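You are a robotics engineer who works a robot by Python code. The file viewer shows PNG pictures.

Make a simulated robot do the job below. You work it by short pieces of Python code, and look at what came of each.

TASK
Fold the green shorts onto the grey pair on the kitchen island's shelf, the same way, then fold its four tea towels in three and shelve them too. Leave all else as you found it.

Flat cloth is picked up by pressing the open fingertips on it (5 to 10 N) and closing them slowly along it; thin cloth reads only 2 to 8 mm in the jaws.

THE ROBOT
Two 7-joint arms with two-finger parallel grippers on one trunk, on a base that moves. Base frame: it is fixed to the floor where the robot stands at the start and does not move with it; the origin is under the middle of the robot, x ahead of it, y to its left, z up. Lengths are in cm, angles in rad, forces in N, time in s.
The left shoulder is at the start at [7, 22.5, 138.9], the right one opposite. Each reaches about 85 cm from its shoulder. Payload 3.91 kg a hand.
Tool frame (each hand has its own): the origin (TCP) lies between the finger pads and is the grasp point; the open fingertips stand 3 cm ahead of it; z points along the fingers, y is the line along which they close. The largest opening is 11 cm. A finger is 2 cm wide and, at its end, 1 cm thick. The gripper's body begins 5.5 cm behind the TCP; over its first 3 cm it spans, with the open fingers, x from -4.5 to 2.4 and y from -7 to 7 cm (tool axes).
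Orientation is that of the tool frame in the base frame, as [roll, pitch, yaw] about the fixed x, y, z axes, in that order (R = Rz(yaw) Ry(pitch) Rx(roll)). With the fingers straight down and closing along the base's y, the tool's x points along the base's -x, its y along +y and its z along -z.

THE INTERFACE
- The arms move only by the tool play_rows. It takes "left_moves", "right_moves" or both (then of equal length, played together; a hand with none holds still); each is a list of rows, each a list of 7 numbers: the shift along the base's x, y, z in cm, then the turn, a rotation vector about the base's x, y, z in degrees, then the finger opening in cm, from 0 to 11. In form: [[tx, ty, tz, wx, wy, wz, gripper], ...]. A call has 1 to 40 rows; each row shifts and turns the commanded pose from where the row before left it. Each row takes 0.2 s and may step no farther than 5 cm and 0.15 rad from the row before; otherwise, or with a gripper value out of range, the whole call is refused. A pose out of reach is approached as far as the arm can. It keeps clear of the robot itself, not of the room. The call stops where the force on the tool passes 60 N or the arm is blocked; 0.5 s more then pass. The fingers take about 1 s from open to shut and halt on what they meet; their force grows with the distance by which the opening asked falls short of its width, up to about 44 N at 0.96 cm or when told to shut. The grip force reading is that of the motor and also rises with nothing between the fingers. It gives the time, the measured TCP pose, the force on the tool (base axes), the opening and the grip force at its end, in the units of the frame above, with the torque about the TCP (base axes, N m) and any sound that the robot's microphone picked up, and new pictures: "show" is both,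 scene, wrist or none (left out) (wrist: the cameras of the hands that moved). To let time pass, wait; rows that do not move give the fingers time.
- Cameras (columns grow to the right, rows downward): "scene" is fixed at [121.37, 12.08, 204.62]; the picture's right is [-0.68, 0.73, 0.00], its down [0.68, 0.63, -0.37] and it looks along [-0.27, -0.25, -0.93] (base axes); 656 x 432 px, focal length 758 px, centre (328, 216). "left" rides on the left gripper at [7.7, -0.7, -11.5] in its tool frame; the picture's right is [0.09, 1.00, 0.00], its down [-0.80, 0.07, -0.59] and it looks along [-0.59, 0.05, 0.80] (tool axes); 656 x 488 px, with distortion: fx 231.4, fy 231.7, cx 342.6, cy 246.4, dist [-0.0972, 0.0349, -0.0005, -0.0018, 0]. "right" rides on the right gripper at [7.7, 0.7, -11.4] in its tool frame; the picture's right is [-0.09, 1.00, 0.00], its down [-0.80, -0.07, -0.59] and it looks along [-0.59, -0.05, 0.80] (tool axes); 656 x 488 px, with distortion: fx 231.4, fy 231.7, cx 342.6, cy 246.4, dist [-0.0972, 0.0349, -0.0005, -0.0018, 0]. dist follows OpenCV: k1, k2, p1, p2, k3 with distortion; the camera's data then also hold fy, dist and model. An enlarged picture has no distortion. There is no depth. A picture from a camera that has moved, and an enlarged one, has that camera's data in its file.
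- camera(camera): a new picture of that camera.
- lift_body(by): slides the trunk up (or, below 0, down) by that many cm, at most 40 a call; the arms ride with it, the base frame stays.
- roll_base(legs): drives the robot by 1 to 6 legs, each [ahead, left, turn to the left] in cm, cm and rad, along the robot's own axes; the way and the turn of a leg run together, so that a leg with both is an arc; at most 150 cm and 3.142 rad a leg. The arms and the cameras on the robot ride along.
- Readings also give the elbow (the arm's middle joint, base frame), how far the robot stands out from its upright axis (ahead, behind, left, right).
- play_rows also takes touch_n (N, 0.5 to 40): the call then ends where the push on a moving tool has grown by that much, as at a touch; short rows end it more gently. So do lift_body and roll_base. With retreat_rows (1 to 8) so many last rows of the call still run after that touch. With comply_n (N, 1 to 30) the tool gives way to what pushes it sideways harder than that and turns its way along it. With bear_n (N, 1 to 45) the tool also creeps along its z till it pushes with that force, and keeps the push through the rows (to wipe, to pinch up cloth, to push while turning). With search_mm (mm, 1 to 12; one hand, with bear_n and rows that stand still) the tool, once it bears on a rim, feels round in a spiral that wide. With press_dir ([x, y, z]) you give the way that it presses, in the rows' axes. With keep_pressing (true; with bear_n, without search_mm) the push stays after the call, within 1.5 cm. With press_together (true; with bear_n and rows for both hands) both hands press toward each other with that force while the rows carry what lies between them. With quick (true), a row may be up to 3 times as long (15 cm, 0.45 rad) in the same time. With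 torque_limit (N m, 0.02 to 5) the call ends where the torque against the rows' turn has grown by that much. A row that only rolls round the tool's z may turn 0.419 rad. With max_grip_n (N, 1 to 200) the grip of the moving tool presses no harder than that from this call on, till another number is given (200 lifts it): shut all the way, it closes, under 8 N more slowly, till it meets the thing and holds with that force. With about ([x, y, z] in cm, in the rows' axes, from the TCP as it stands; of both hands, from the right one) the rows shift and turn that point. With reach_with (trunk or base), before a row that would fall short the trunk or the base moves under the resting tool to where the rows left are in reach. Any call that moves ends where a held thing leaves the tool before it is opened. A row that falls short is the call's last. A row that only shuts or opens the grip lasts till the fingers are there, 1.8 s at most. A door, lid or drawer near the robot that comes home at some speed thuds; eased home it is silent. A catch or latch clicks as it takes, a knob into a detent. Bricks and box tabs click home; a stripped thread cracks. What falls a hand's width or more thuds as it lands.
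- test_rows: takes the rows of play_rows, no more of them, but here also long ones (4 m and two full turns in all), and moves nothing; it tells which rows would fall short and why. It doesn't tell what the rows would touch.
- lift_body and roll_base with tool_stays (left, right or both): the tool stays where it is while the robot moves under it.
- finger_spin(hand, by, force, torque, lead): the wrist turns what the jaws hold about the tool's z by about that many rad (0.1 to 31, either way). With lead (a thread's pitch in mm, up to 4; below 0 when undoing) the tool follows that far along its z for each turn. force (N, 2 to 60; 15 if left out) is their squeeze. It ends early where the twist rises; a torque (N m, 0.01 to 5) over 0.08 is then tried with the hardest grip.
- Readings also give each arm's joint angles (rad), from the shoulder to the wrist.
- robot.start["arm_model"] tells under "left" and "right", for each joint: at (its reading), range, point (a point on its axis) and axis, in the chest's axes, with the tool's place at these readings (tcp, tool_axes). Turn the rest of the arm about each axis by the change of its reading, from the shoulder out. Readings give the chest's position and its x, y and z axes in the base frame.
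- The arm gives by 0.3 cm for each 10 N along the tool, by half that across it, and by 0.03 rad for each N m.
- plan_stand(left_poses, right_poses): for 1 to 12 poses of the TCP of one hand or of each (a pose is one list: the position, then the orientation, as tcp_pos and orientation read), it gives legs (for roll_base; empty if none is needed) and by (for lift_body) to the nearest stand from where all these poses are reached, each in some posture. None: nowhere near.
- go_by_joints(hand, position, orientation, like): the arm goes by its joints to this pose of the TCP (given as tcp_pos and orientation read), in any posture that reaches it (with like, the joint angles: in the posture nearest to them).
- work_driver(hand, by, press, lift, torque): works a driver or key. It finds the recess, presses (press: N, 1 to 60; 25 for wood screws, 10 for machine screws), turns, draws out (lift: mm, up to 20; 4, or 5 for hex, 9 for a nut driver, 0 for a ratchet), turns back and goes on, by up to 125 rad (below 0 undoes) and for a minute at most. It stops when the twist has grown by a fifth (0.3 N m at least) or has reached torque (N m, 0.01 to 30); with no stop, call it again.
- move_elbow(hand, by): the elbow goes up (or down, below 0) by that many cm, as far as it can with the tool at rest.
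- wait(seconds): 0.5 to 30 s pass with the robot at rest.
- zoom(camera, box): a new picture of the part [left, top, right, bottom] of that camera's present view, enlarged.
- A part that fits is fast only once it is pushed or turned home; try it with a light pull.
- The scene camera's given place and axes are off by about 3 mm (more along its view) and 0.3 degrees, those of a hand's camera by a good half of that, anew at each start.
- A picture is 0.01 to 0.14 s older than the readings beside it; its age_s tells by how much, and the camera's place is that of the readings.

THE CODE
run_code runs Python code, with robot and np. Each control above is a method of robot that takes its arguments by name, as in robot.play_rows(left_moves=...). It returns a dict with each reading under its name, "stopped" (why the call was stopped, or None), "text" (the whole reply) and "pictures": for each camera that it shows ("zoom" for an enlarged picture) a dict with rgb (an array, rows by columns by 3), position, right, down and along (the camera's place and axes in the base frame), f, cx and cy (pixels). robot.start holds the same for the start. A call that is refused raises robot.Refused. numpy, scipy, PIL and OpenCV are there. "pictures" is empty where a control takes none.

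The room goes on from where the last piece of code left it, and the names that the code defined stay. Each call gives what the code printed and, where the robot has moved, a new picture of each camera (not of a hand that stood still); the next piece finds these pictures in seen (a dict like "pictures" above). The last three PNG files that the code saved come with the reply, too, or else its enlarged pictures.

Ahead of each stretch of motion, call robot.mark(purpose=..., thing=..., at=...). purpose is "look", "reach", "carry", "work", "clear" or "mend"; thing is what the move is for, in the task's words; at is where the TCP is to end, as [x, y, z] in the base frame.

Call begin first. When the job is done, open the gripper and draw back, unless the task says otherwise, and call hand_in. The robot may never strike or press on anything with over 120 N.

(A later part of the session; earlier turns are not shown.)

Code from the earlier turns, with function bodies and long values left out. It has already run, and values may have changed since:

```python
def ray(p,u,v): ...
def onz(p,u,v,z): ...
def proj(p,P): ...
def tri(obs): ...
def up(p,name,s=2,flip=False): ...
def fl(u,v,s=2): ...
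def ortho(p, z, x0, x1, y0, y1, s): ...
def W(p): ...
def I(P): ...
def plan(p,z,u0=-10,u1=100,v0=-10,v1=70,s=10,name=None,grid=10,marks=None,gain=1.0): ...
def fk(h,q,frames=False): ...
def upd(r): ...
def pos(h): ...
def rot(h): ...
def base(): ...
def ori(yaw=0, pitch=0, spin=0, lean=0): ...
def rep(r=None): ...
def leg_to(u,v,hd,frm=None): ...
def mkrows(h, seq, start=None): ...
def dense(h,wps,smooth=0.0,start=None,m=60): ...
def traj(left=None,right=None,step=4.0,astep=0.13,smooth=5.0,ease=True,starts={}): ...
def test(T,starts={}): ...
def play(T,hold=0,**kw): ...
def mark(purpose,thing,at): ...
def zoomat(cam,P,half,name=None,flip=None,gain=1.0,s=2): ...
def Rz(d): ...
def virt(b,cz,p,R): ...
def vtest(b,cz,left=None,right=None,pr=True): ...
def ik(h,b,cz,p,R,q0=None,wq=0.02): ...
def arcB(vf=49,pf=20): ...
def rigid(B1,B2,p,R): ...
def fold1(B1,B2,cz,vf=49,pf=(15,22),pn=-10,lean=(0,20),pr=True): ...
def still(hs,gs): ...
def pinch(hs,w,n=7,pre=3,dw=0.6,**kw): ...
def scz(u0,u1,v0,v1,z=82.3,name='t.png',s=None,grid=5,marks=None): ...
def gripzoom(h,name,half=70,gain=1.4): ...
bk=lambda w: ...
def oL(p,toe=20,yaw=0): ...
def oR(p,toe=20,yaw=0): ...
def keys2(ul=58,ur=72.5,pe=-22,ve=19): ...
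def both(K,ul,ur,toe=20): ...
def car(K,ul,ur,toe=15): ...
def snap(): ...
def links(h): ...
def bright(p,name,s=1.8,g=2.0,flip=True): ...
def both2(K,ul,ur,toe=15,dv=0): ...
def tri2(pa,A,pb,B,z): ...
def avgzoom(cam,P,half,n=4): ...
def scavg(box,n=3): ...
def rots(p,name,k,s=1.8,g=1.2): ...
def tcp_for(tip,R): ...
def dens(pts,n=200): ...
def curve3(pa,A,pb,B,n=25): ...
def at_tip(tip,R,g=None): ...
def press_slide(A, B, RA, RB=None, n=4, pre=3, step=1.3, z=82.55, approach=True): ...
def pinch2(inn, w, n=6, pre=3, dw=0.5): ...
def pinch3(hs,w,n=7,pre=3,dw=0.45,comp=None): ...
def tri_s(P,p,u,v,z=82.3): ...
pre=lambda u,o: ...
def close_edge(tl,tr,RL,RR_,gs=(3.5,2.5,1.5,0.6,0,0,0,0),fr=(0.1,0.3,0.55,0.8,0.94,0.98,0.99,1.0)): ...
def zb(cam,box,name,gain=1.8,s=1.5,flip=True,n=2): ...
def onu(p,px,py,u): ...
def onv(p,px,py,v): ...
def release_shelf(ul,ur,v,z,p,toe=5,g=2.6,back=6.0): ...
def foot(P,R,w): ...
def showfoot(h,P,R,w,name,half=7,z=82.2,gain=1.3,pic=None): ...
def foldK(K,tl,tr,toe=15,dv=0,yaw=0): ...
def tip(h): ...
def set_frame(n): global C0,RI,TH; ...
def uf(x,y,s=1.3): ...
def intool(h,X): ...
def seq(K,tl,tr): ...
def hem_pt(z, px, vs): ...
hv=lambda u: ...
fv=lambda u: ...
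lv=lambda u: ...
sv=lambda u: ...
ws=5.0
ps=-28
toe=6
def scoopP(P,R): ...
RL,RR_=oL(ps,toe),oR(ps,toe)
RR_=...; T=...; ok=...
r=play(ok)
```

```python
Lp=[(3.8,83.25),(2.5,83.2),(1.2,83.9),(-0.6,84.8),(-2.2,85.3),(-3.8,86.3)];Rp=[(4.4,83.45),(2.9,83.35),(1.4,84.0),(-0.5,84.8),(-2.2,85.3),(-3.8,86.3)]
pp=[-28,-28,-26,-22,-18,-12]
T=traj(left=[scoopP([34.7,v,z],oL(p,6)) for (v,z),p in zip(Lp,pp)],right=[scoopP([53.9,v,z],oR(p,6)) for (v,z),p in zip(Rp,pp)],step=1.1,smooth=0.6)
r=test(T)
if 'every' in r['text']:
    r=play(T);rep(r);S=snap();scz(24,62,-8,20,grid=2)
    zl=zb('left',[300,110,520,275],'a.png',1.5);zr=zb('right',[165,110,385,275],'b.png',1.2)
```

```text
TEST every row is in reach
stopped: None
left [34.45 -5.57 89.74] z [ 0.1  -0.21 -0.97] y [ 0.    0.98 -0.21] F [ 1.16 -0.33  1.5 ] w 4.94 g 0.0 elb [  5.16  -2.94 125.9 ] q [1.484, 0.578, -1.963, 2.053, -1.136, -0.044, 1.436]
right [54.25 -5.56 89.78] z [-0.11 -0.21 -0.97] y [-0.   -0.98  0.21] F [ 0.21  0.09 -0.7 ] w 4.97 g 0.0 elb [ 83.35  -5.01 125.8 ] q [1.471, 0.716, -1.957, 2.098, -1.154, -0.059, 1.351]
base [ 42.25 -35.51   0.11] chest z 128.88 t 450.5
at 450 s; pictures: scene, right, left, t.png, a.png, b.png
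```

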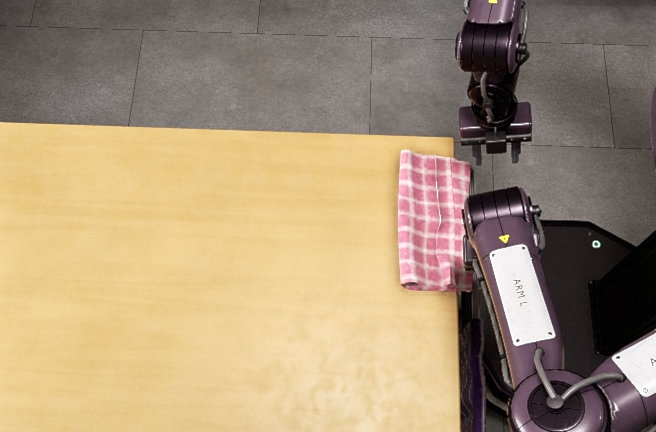

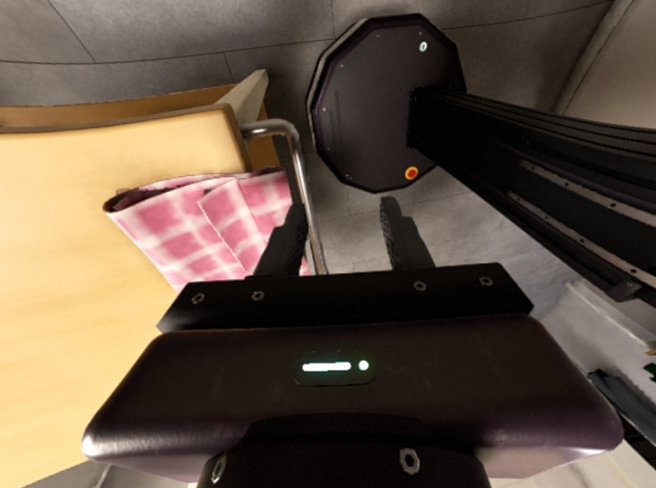

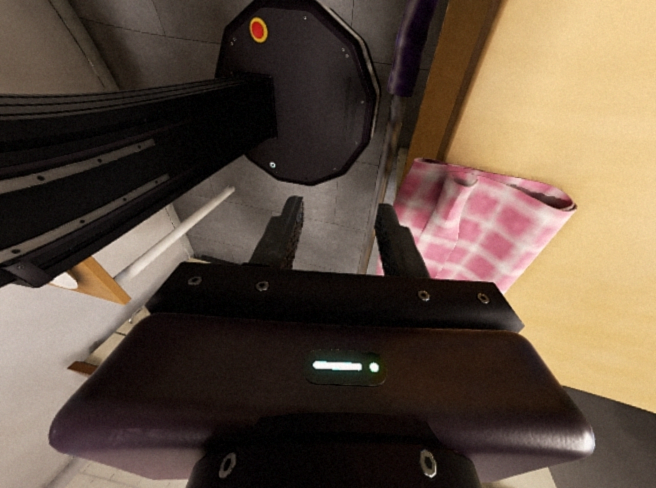

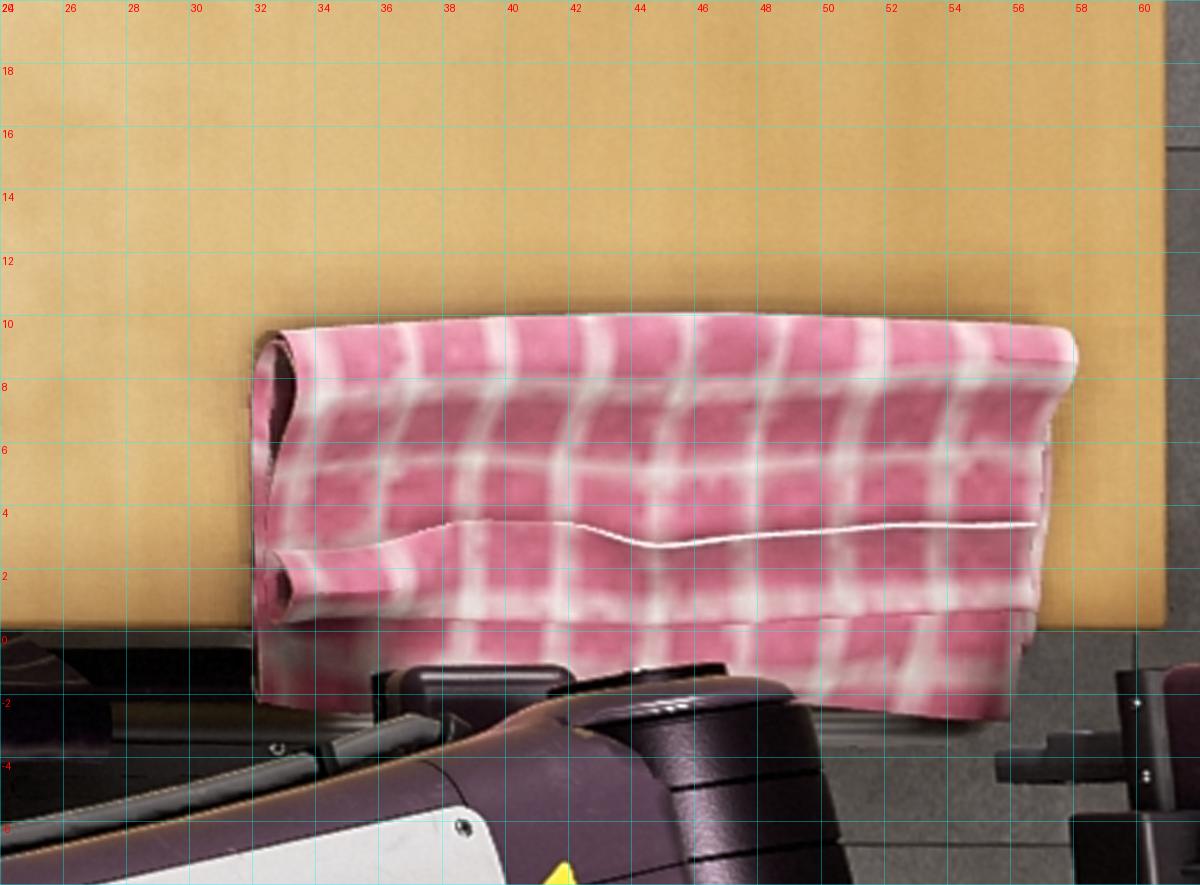

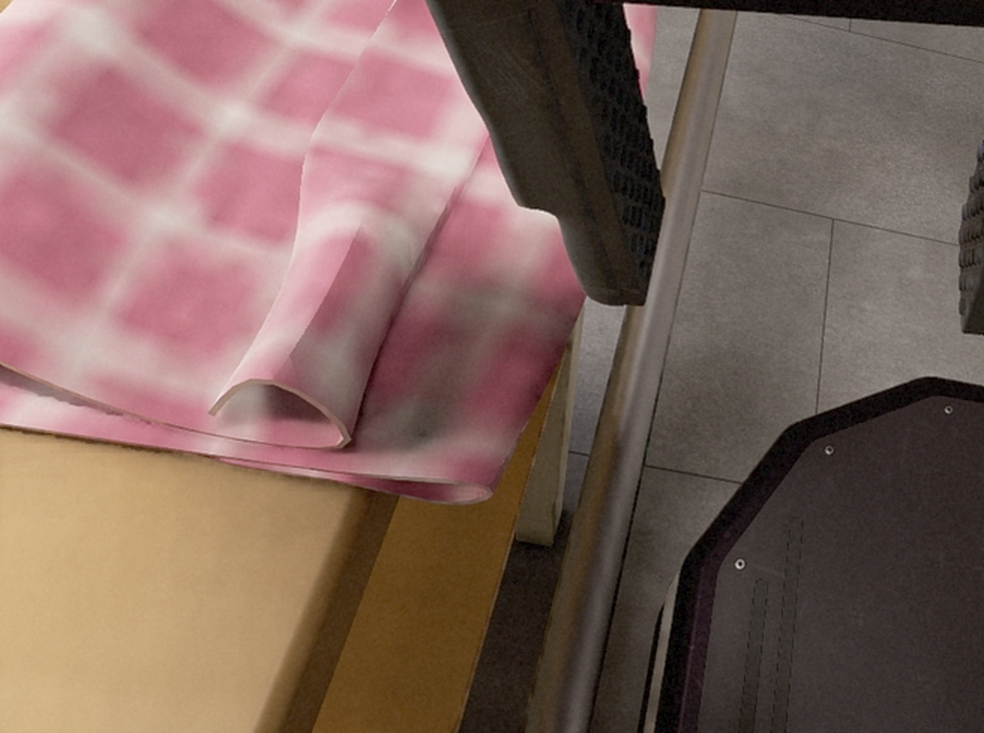

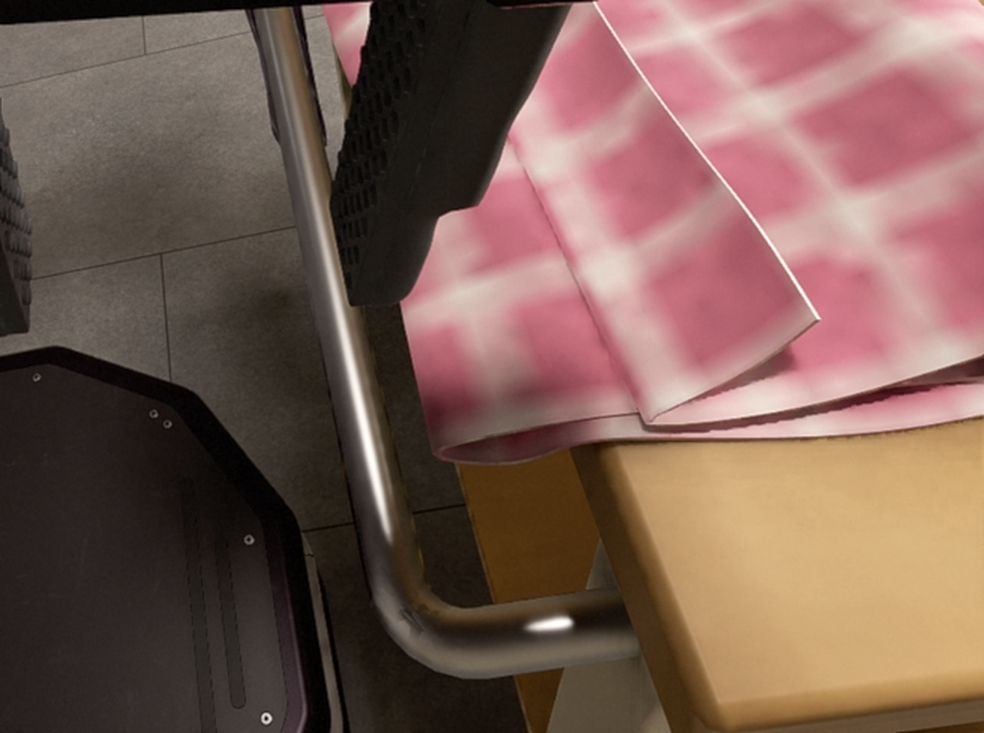

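```python
zl0,zr0=zl,zr
Lp=[(1,86.3),(4.0,85.3),(3.9,83.15),(2.2,83.1)];Rp=[(1.3,86.3),(4.6,85.3),(4.5,83.25),(2.5,83.15)]
pp=[-22,-28,-28,-28]
T=traj(left=[scoopP([34.0,v,z],oL(p,6)) for (v,z),p in zip(Lp,pp)],right=[scoopP([54.2,v,z],oR(p,6)) for (v,z),p in zip(Rp,pp)],step=1.6,smooth=0.5)
r=test(T)
if 'every' in r['text']:
    r=play(T);rep(r);S=snap()
    for h in('left','right'):
        y=rot(h)[:,1]*np.sign(rot(h)[1,1]);print(h,tip(h)+ws/2*y)
    zl=zb('left',[300,140,440,245],'a.png',1.6);zr=zb('right',[245,140,385,245],'b.png',1.4)
```

```text
TEST every row is in reach
stopped: None
left [33.69  1.34 86.93] z [ 0.1  -0.46 -0.88] y [ 0.    0.88 -0.47] F [ 0.91 -0.78  1.  ] w 4.94 g 0.0 elb [  9.63  -1.1  124.2 ] q [1.433, 0.414, -1.977, 1.525, -1.225, 0.372, 1.115]
right [54.42  1.65 86.95] z [-0.1  -0.47 -0.88] y [ 0.   -0.88  0.47] F [ 0.84 -0.71 -0.9 ] w 4.97 g 0.0 elb [ 77.18  -1.46 125.3 ] q [1.475, 0.475, -2.037, 1.555, -1.201, 0.393, 1.086]
base [ 42.25 -35.51   0.11] chest z 128.88 t 452.9
left [34.    2.16 83.12]
right [54.13  2.46 83.14]
at 453 s; pictures: scene, right, left, a.png, b.png
```

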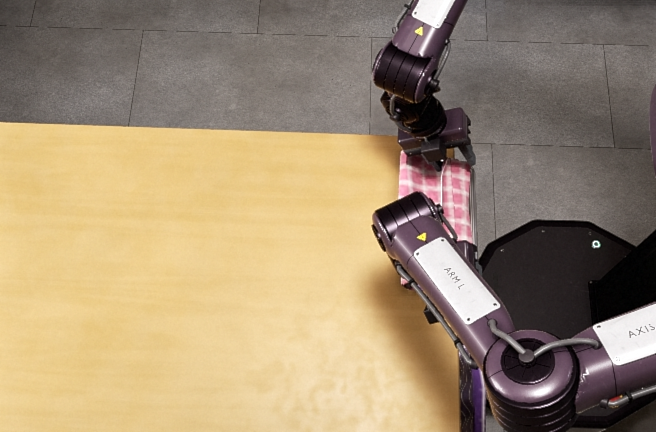

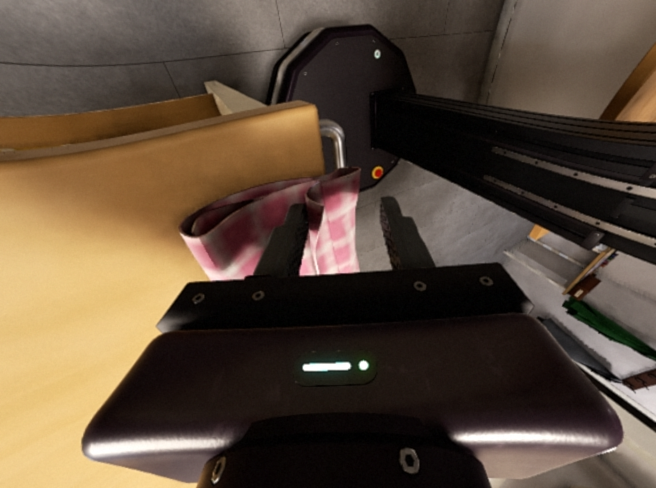

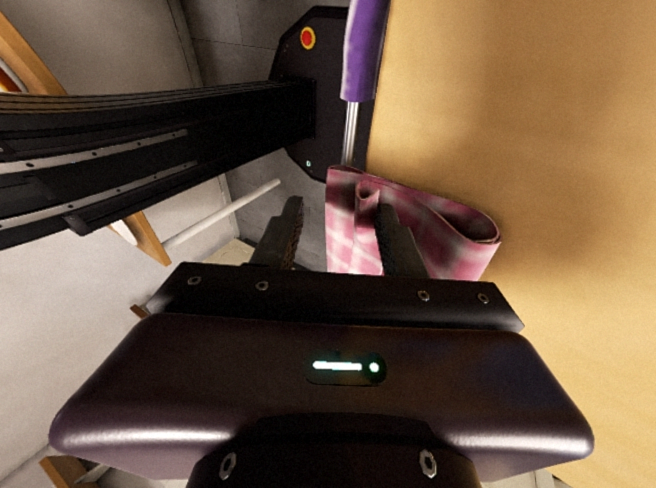

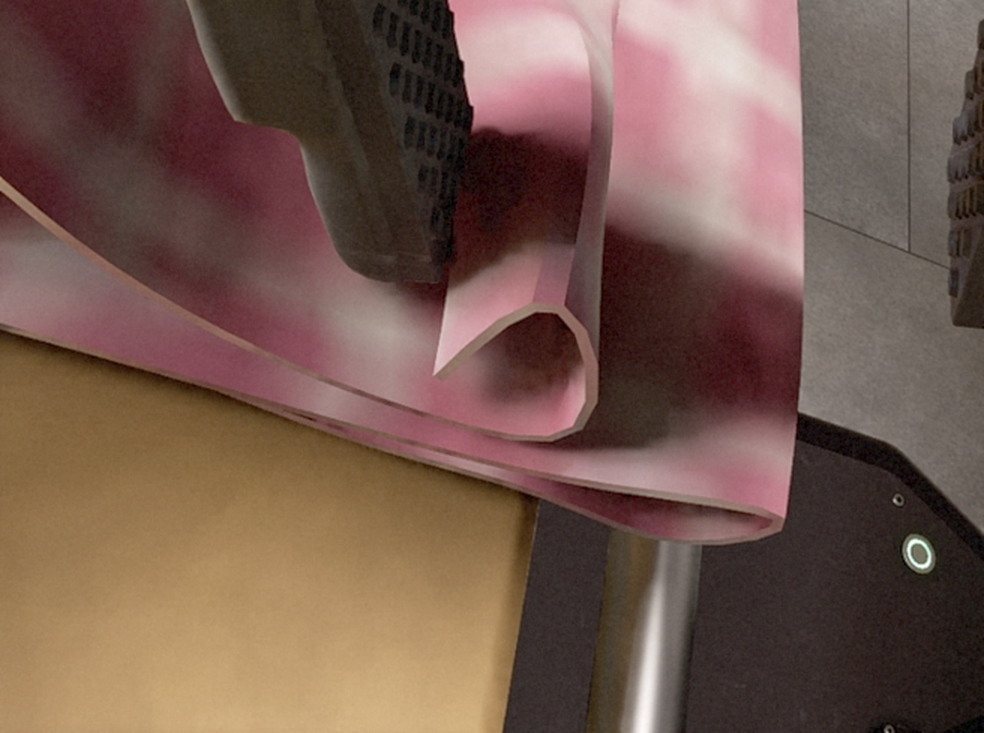

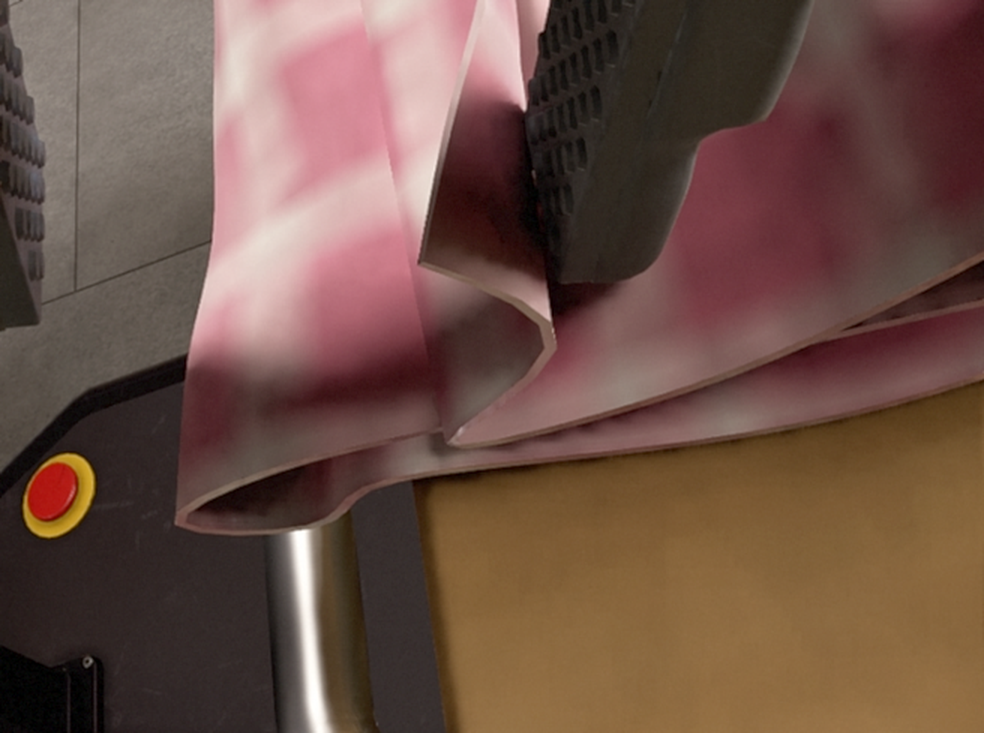

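```python
def fp(P,R,g):
    y=R[:,1]*np.sign(R[1,1]);return at_tip(np.array(P)-g/2*y,R,g)
RL,RR_=oL(-28,6),oR(-28,6)
gs=[4.0,3.0,2.0,1.0,0.2,0,0]
T={'right':[fp([54.15,2.4-0.06*k,83.2+0.03*k],RR_,g) for k,g in enumerate(gs)],
   'left':[fp([34,v,z],RL,5) for v,z in[(2.15,83.3),(2.1,83.55),(2.0,83.8),(1.85,84.05),(1.65,84.3),(1.45,84.5),(1.3,84.6)]]}
r=play(T);rep(r);S=snap()
zl=zb('left',[300,140,440,245],'a.png',1.6);zr=zb('right',[265,140,405,245],'b.png',1.4);scz(24,62,-8,20,grid=2)
```

```text
stopped: None
left [33.7   0.48 88.44] z [ 0.1  -0.46 -0.88] y [ 0.    0.88 -0.47] F [ 0.52 -0.31  0.3 ] w 4.94 g 0.0 elb [  8.79  -1.31 124.9 ] q [1.452, 0.447, -1.955, 1.597, -1.243, 0.365, 1.152]
right [54.5   3.45 86.03] z [-0.11 -0.47 -0.88] y [ 0.   -0.88  0.47] F [ 0.28 -0.9   0.  ] w 0.2 g 11.9 elb [ 76.01  -0.98 124.9 ] q [1.459, 0.431, -2.049, 1.449, -1.201, 0.433, 1.025]
base [ 42.25 -35.51   0.11] chest z 128.88 t 454.7
at 455 s; pictures: scene, right, left, a.png, b.png, t.png
```

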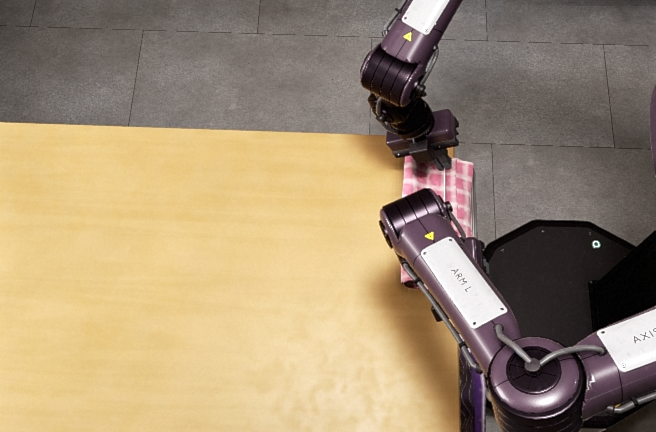

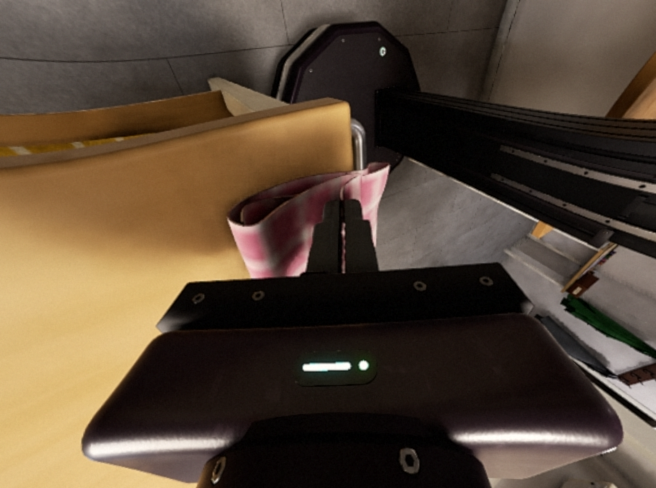

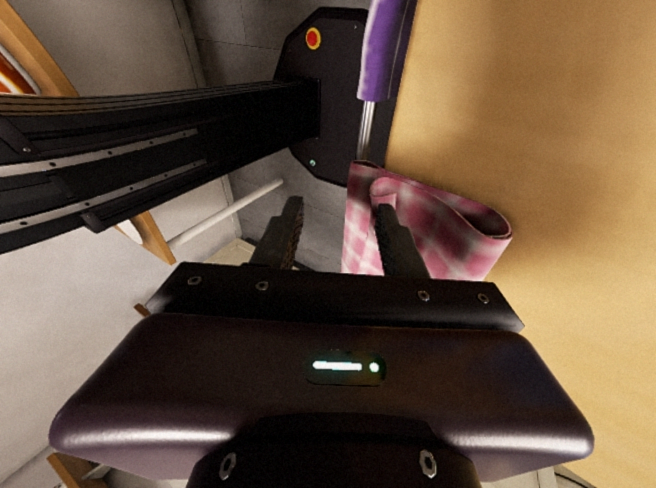

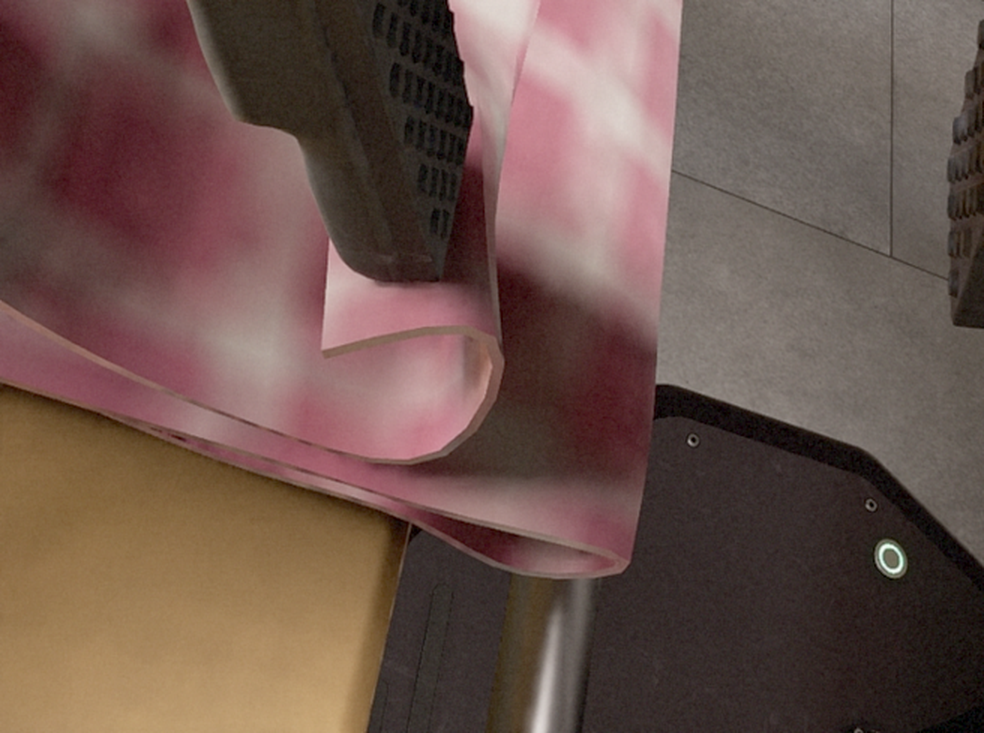

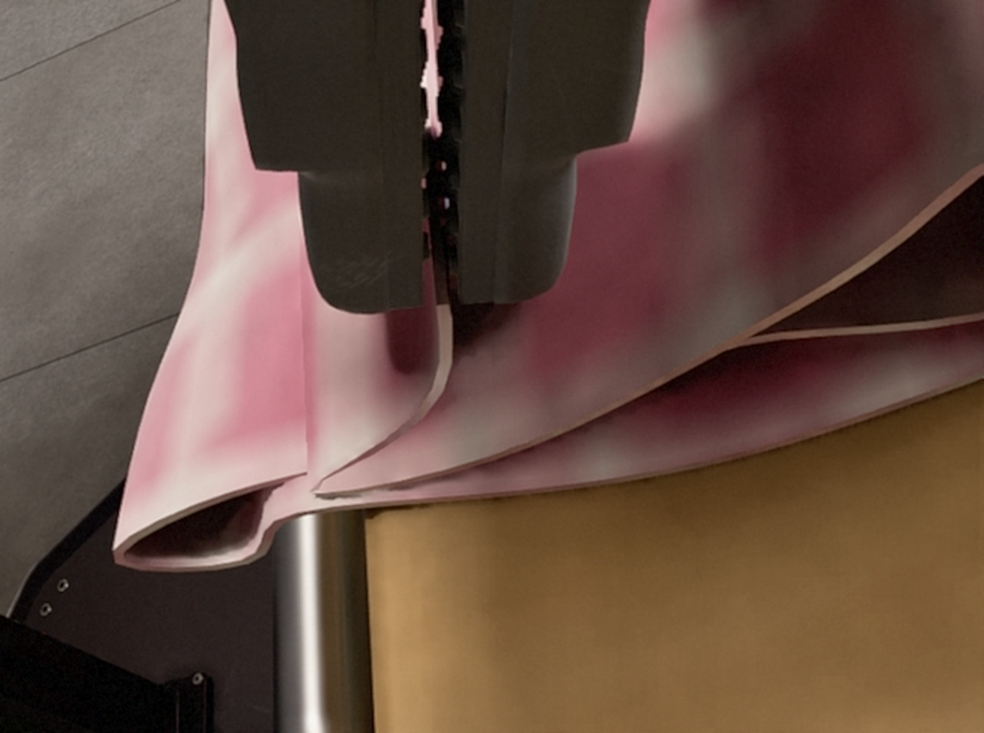

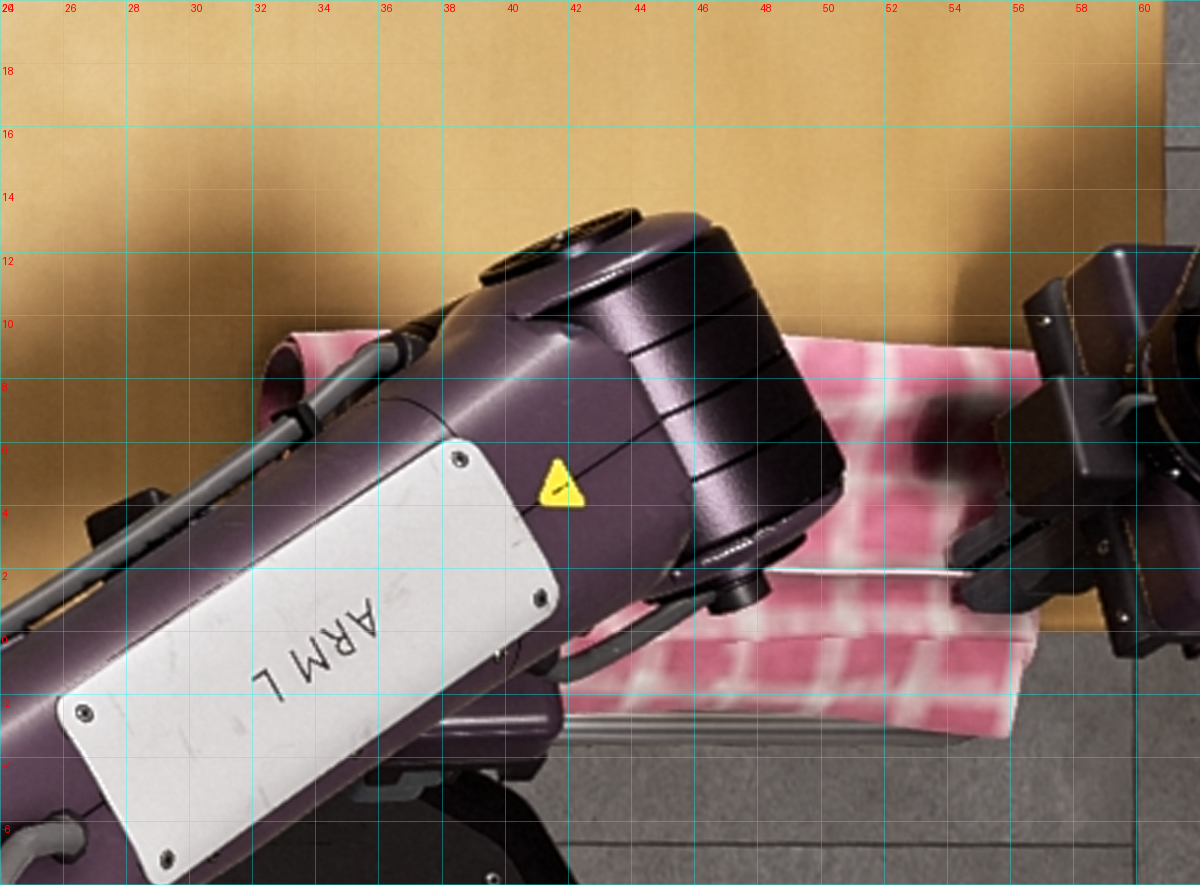

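```python
T=traj(left=[fp([34,2.0,85.6],RL,5),fp([34,4.2,85.2],RL,5),fp([34,4.1,83.1],RL,5),fp([34,2.2,83.05],RL,5)],step=1.4,smooth=0.5)
r=play(T);rep(r);S=snap()
zl=zb('left',[300,140,440,245],'a.png',1.6)
```

```text
stopped: None
left [33.66  1.47 86.79] z [ 0.1  -0.47 -0.87] y [ 0.    0.88 -0.48] F [ 0.52 -0.31  2.3 ] w 4.93 g 0.1 elb [  9.9   -0.94 124.2 ] q [1.436, 0.405, -1.988, 1.51, -1.222, 0.391, 1.11]
right [54.51  3.45 86.04] z [-0.11 -0.47 -0.88] y [ 0.   -0.88  0.47] F [-0.05 -1.14  0.3 ] w 0.2 g 11.8 elb [ 76.01  -0.98 124.8 ] q [1.461, 0.433, -2.049, 1.45, -1.201, 0.433, 1.025]
base [ 42.25 -35.51   0.11] chest z 128.81 t 456.5
at 457 s; pictures: scene, left, a.png
```

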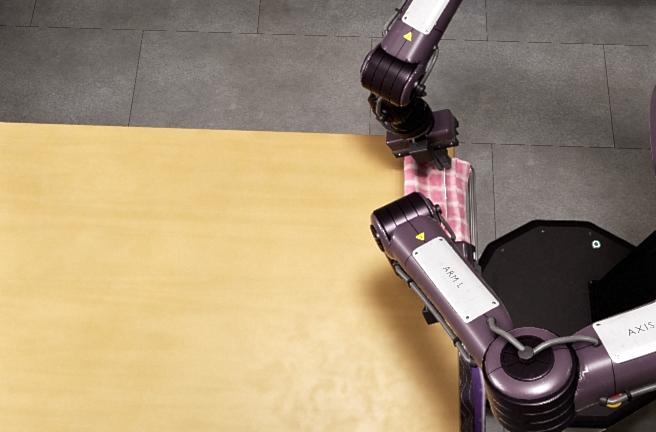

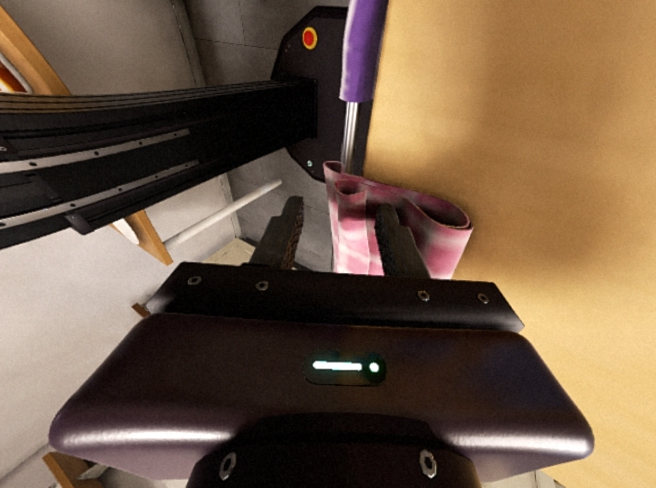

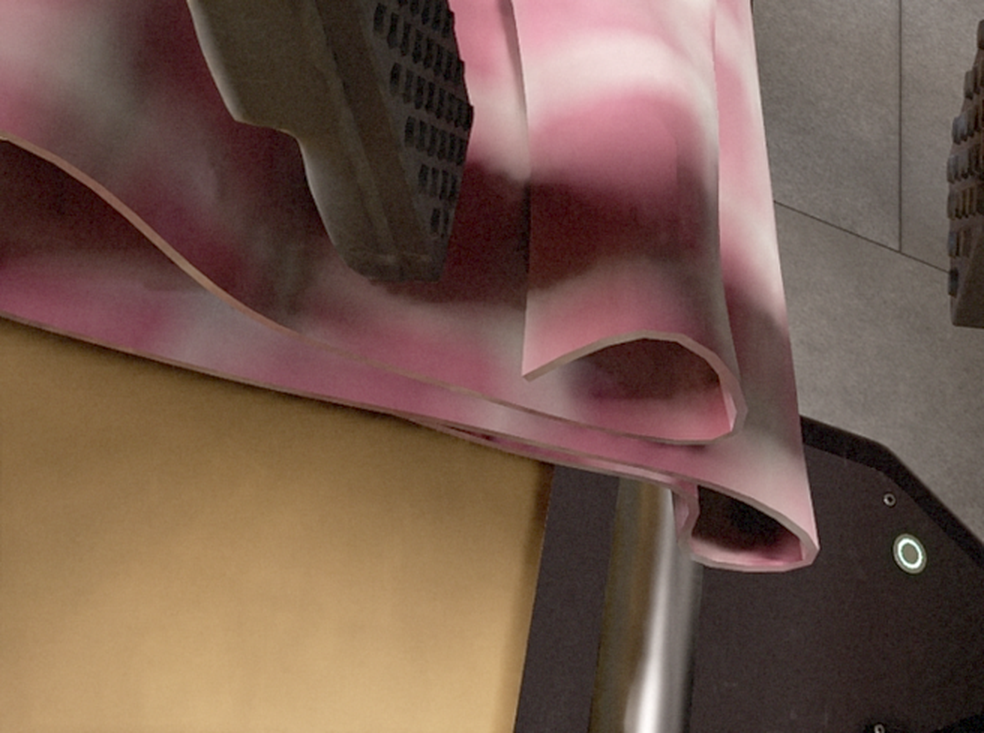

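```python
T=traj(left=[fp([34,4.7,83.0],RL,5)],step=0.8)
r=play(T);rep(r);S=snap()
zl=zb('left',[300,140,440,245],'a.png',1.6);zr=zb('right',[265,140,405,245],'b.png',1.4);scz(24,62,-8,20,grid=2)
```

```text
stopped: None
left [33.68  3.88 86.82] z [ 0.1  -0.47 -0.88] y [ 0.    0.88 -0.47] F [ 1.04 -0.63  0.8 ] w 4.93 g 0.0 elb [ 11.21  -0.48 124.4 ] q [1.447, 0.36, -1.998, 1.408, -1.239, 0.431, 1.054]
right [54.51  3.45 86.04] z [-0.11 -0.47 -0.88] y [ 0.   -0.88  0.47] F [ 0.01 -1.06  0.2 ] w 0.2 g 10.7 elb [ 76.01  -0.98 124.8 ] q [1.461, 0.433, -2.049, 1.452, -1.201, 0.433, 1.025]
base [ 42.25 -35.51   0.11] chest z 128.81 t 458.0
at 458 s; pictures: scene, left, a.png, b.png, t.png
```

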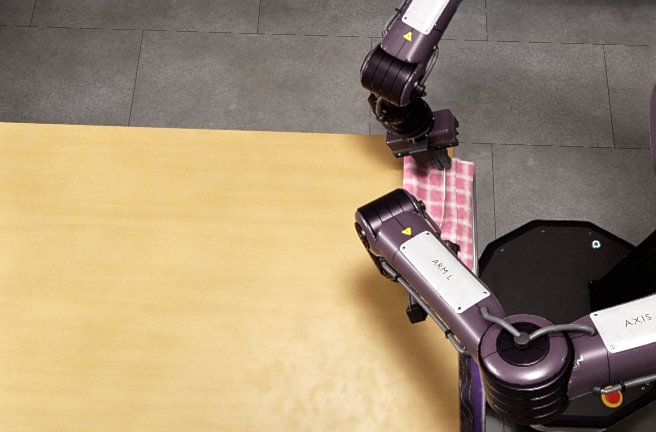

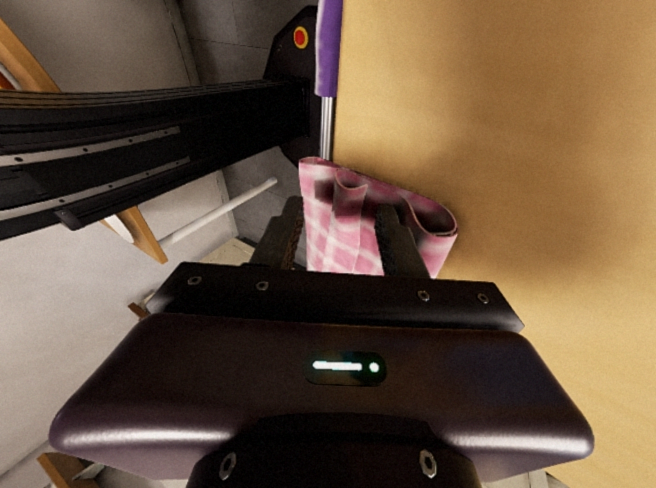

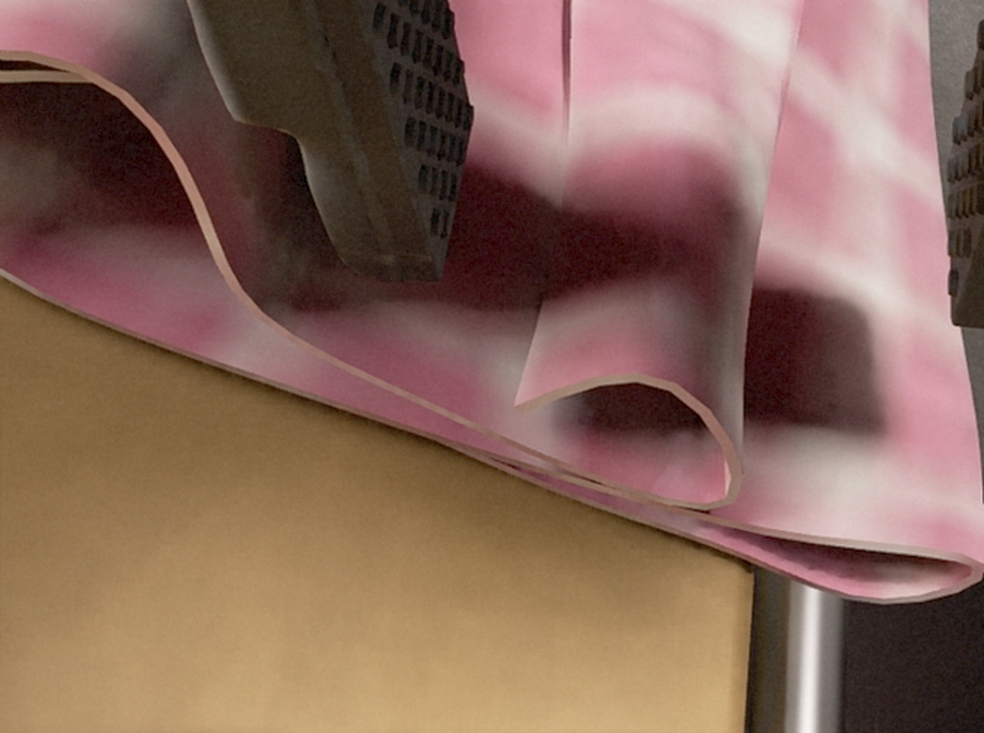

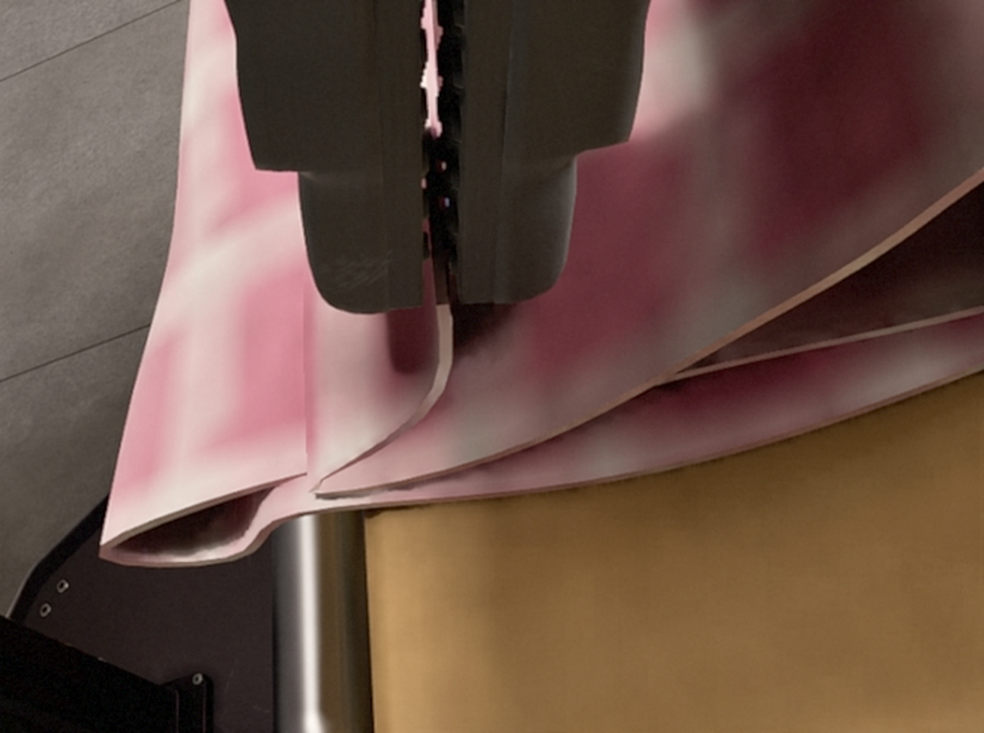

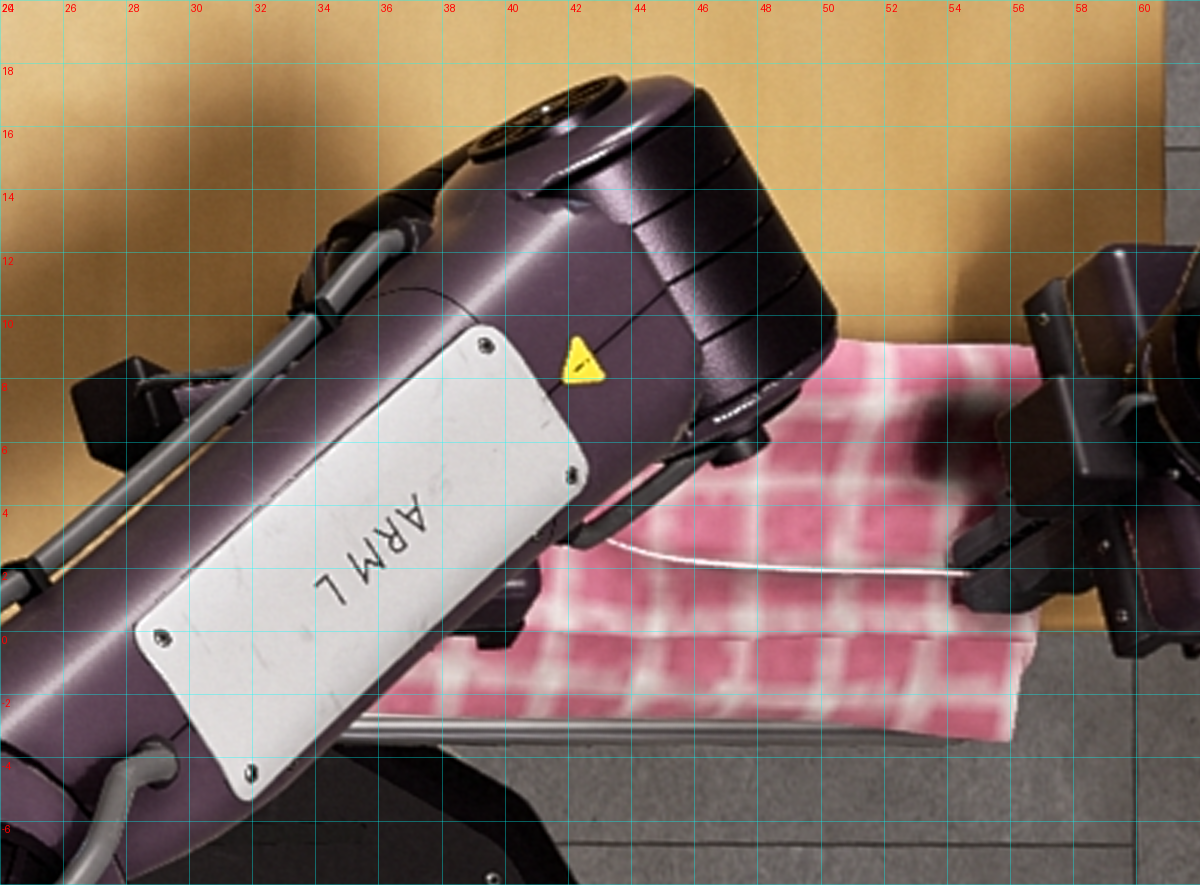

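```python
T=traj(right=[at_tip([54.2,1.4,84.8],oR(-15,6),0),at_tip([54.3,0.3,86.3],oR(8,6),0)],step=1.2,smooth=1)
r=test(T)
if 'every' in r['text']:
    r=play(T);rep(r);S=snap()
    zl=zb('left',[280,130,440,250],'a.png',1.6);zr=zb('right',[235,120,415,255],'b.png',1.4);scz(24,62,-8,20,grid=2)
```

```text
TEST every row is in reach
stopped: None
left [33.7   3.85 86.84] z [ 0.1  -0.47 -0.88] y [ 0.    0.88 -0.47] F [ 0.02 -0.28  1.4 ] w 4.94 g 0.1 elb [ 11.21  -0.48 124.5 ] q [1.445, 0.358, -1.998, 1.403, -1.237, 0.431, 1.052]
right [54.61 -0.17 89.28] z [-0.1   0.14 -0.98] y [-0.   -0.99 -0.14] F [-1.57 -0.76 -1.4 ] w 0.2 g 11.4 elb [ 83.56  -5.07 127.3 ] q [1.545, 0.723, -2.072, 2.149, -0.997, -0.41, 1.314]
base [ 42.25 -35.51   0.11] chest z 128.91 t 459.5
at 460 s; pictures: scene, right, a.png, b.png, t.png
```

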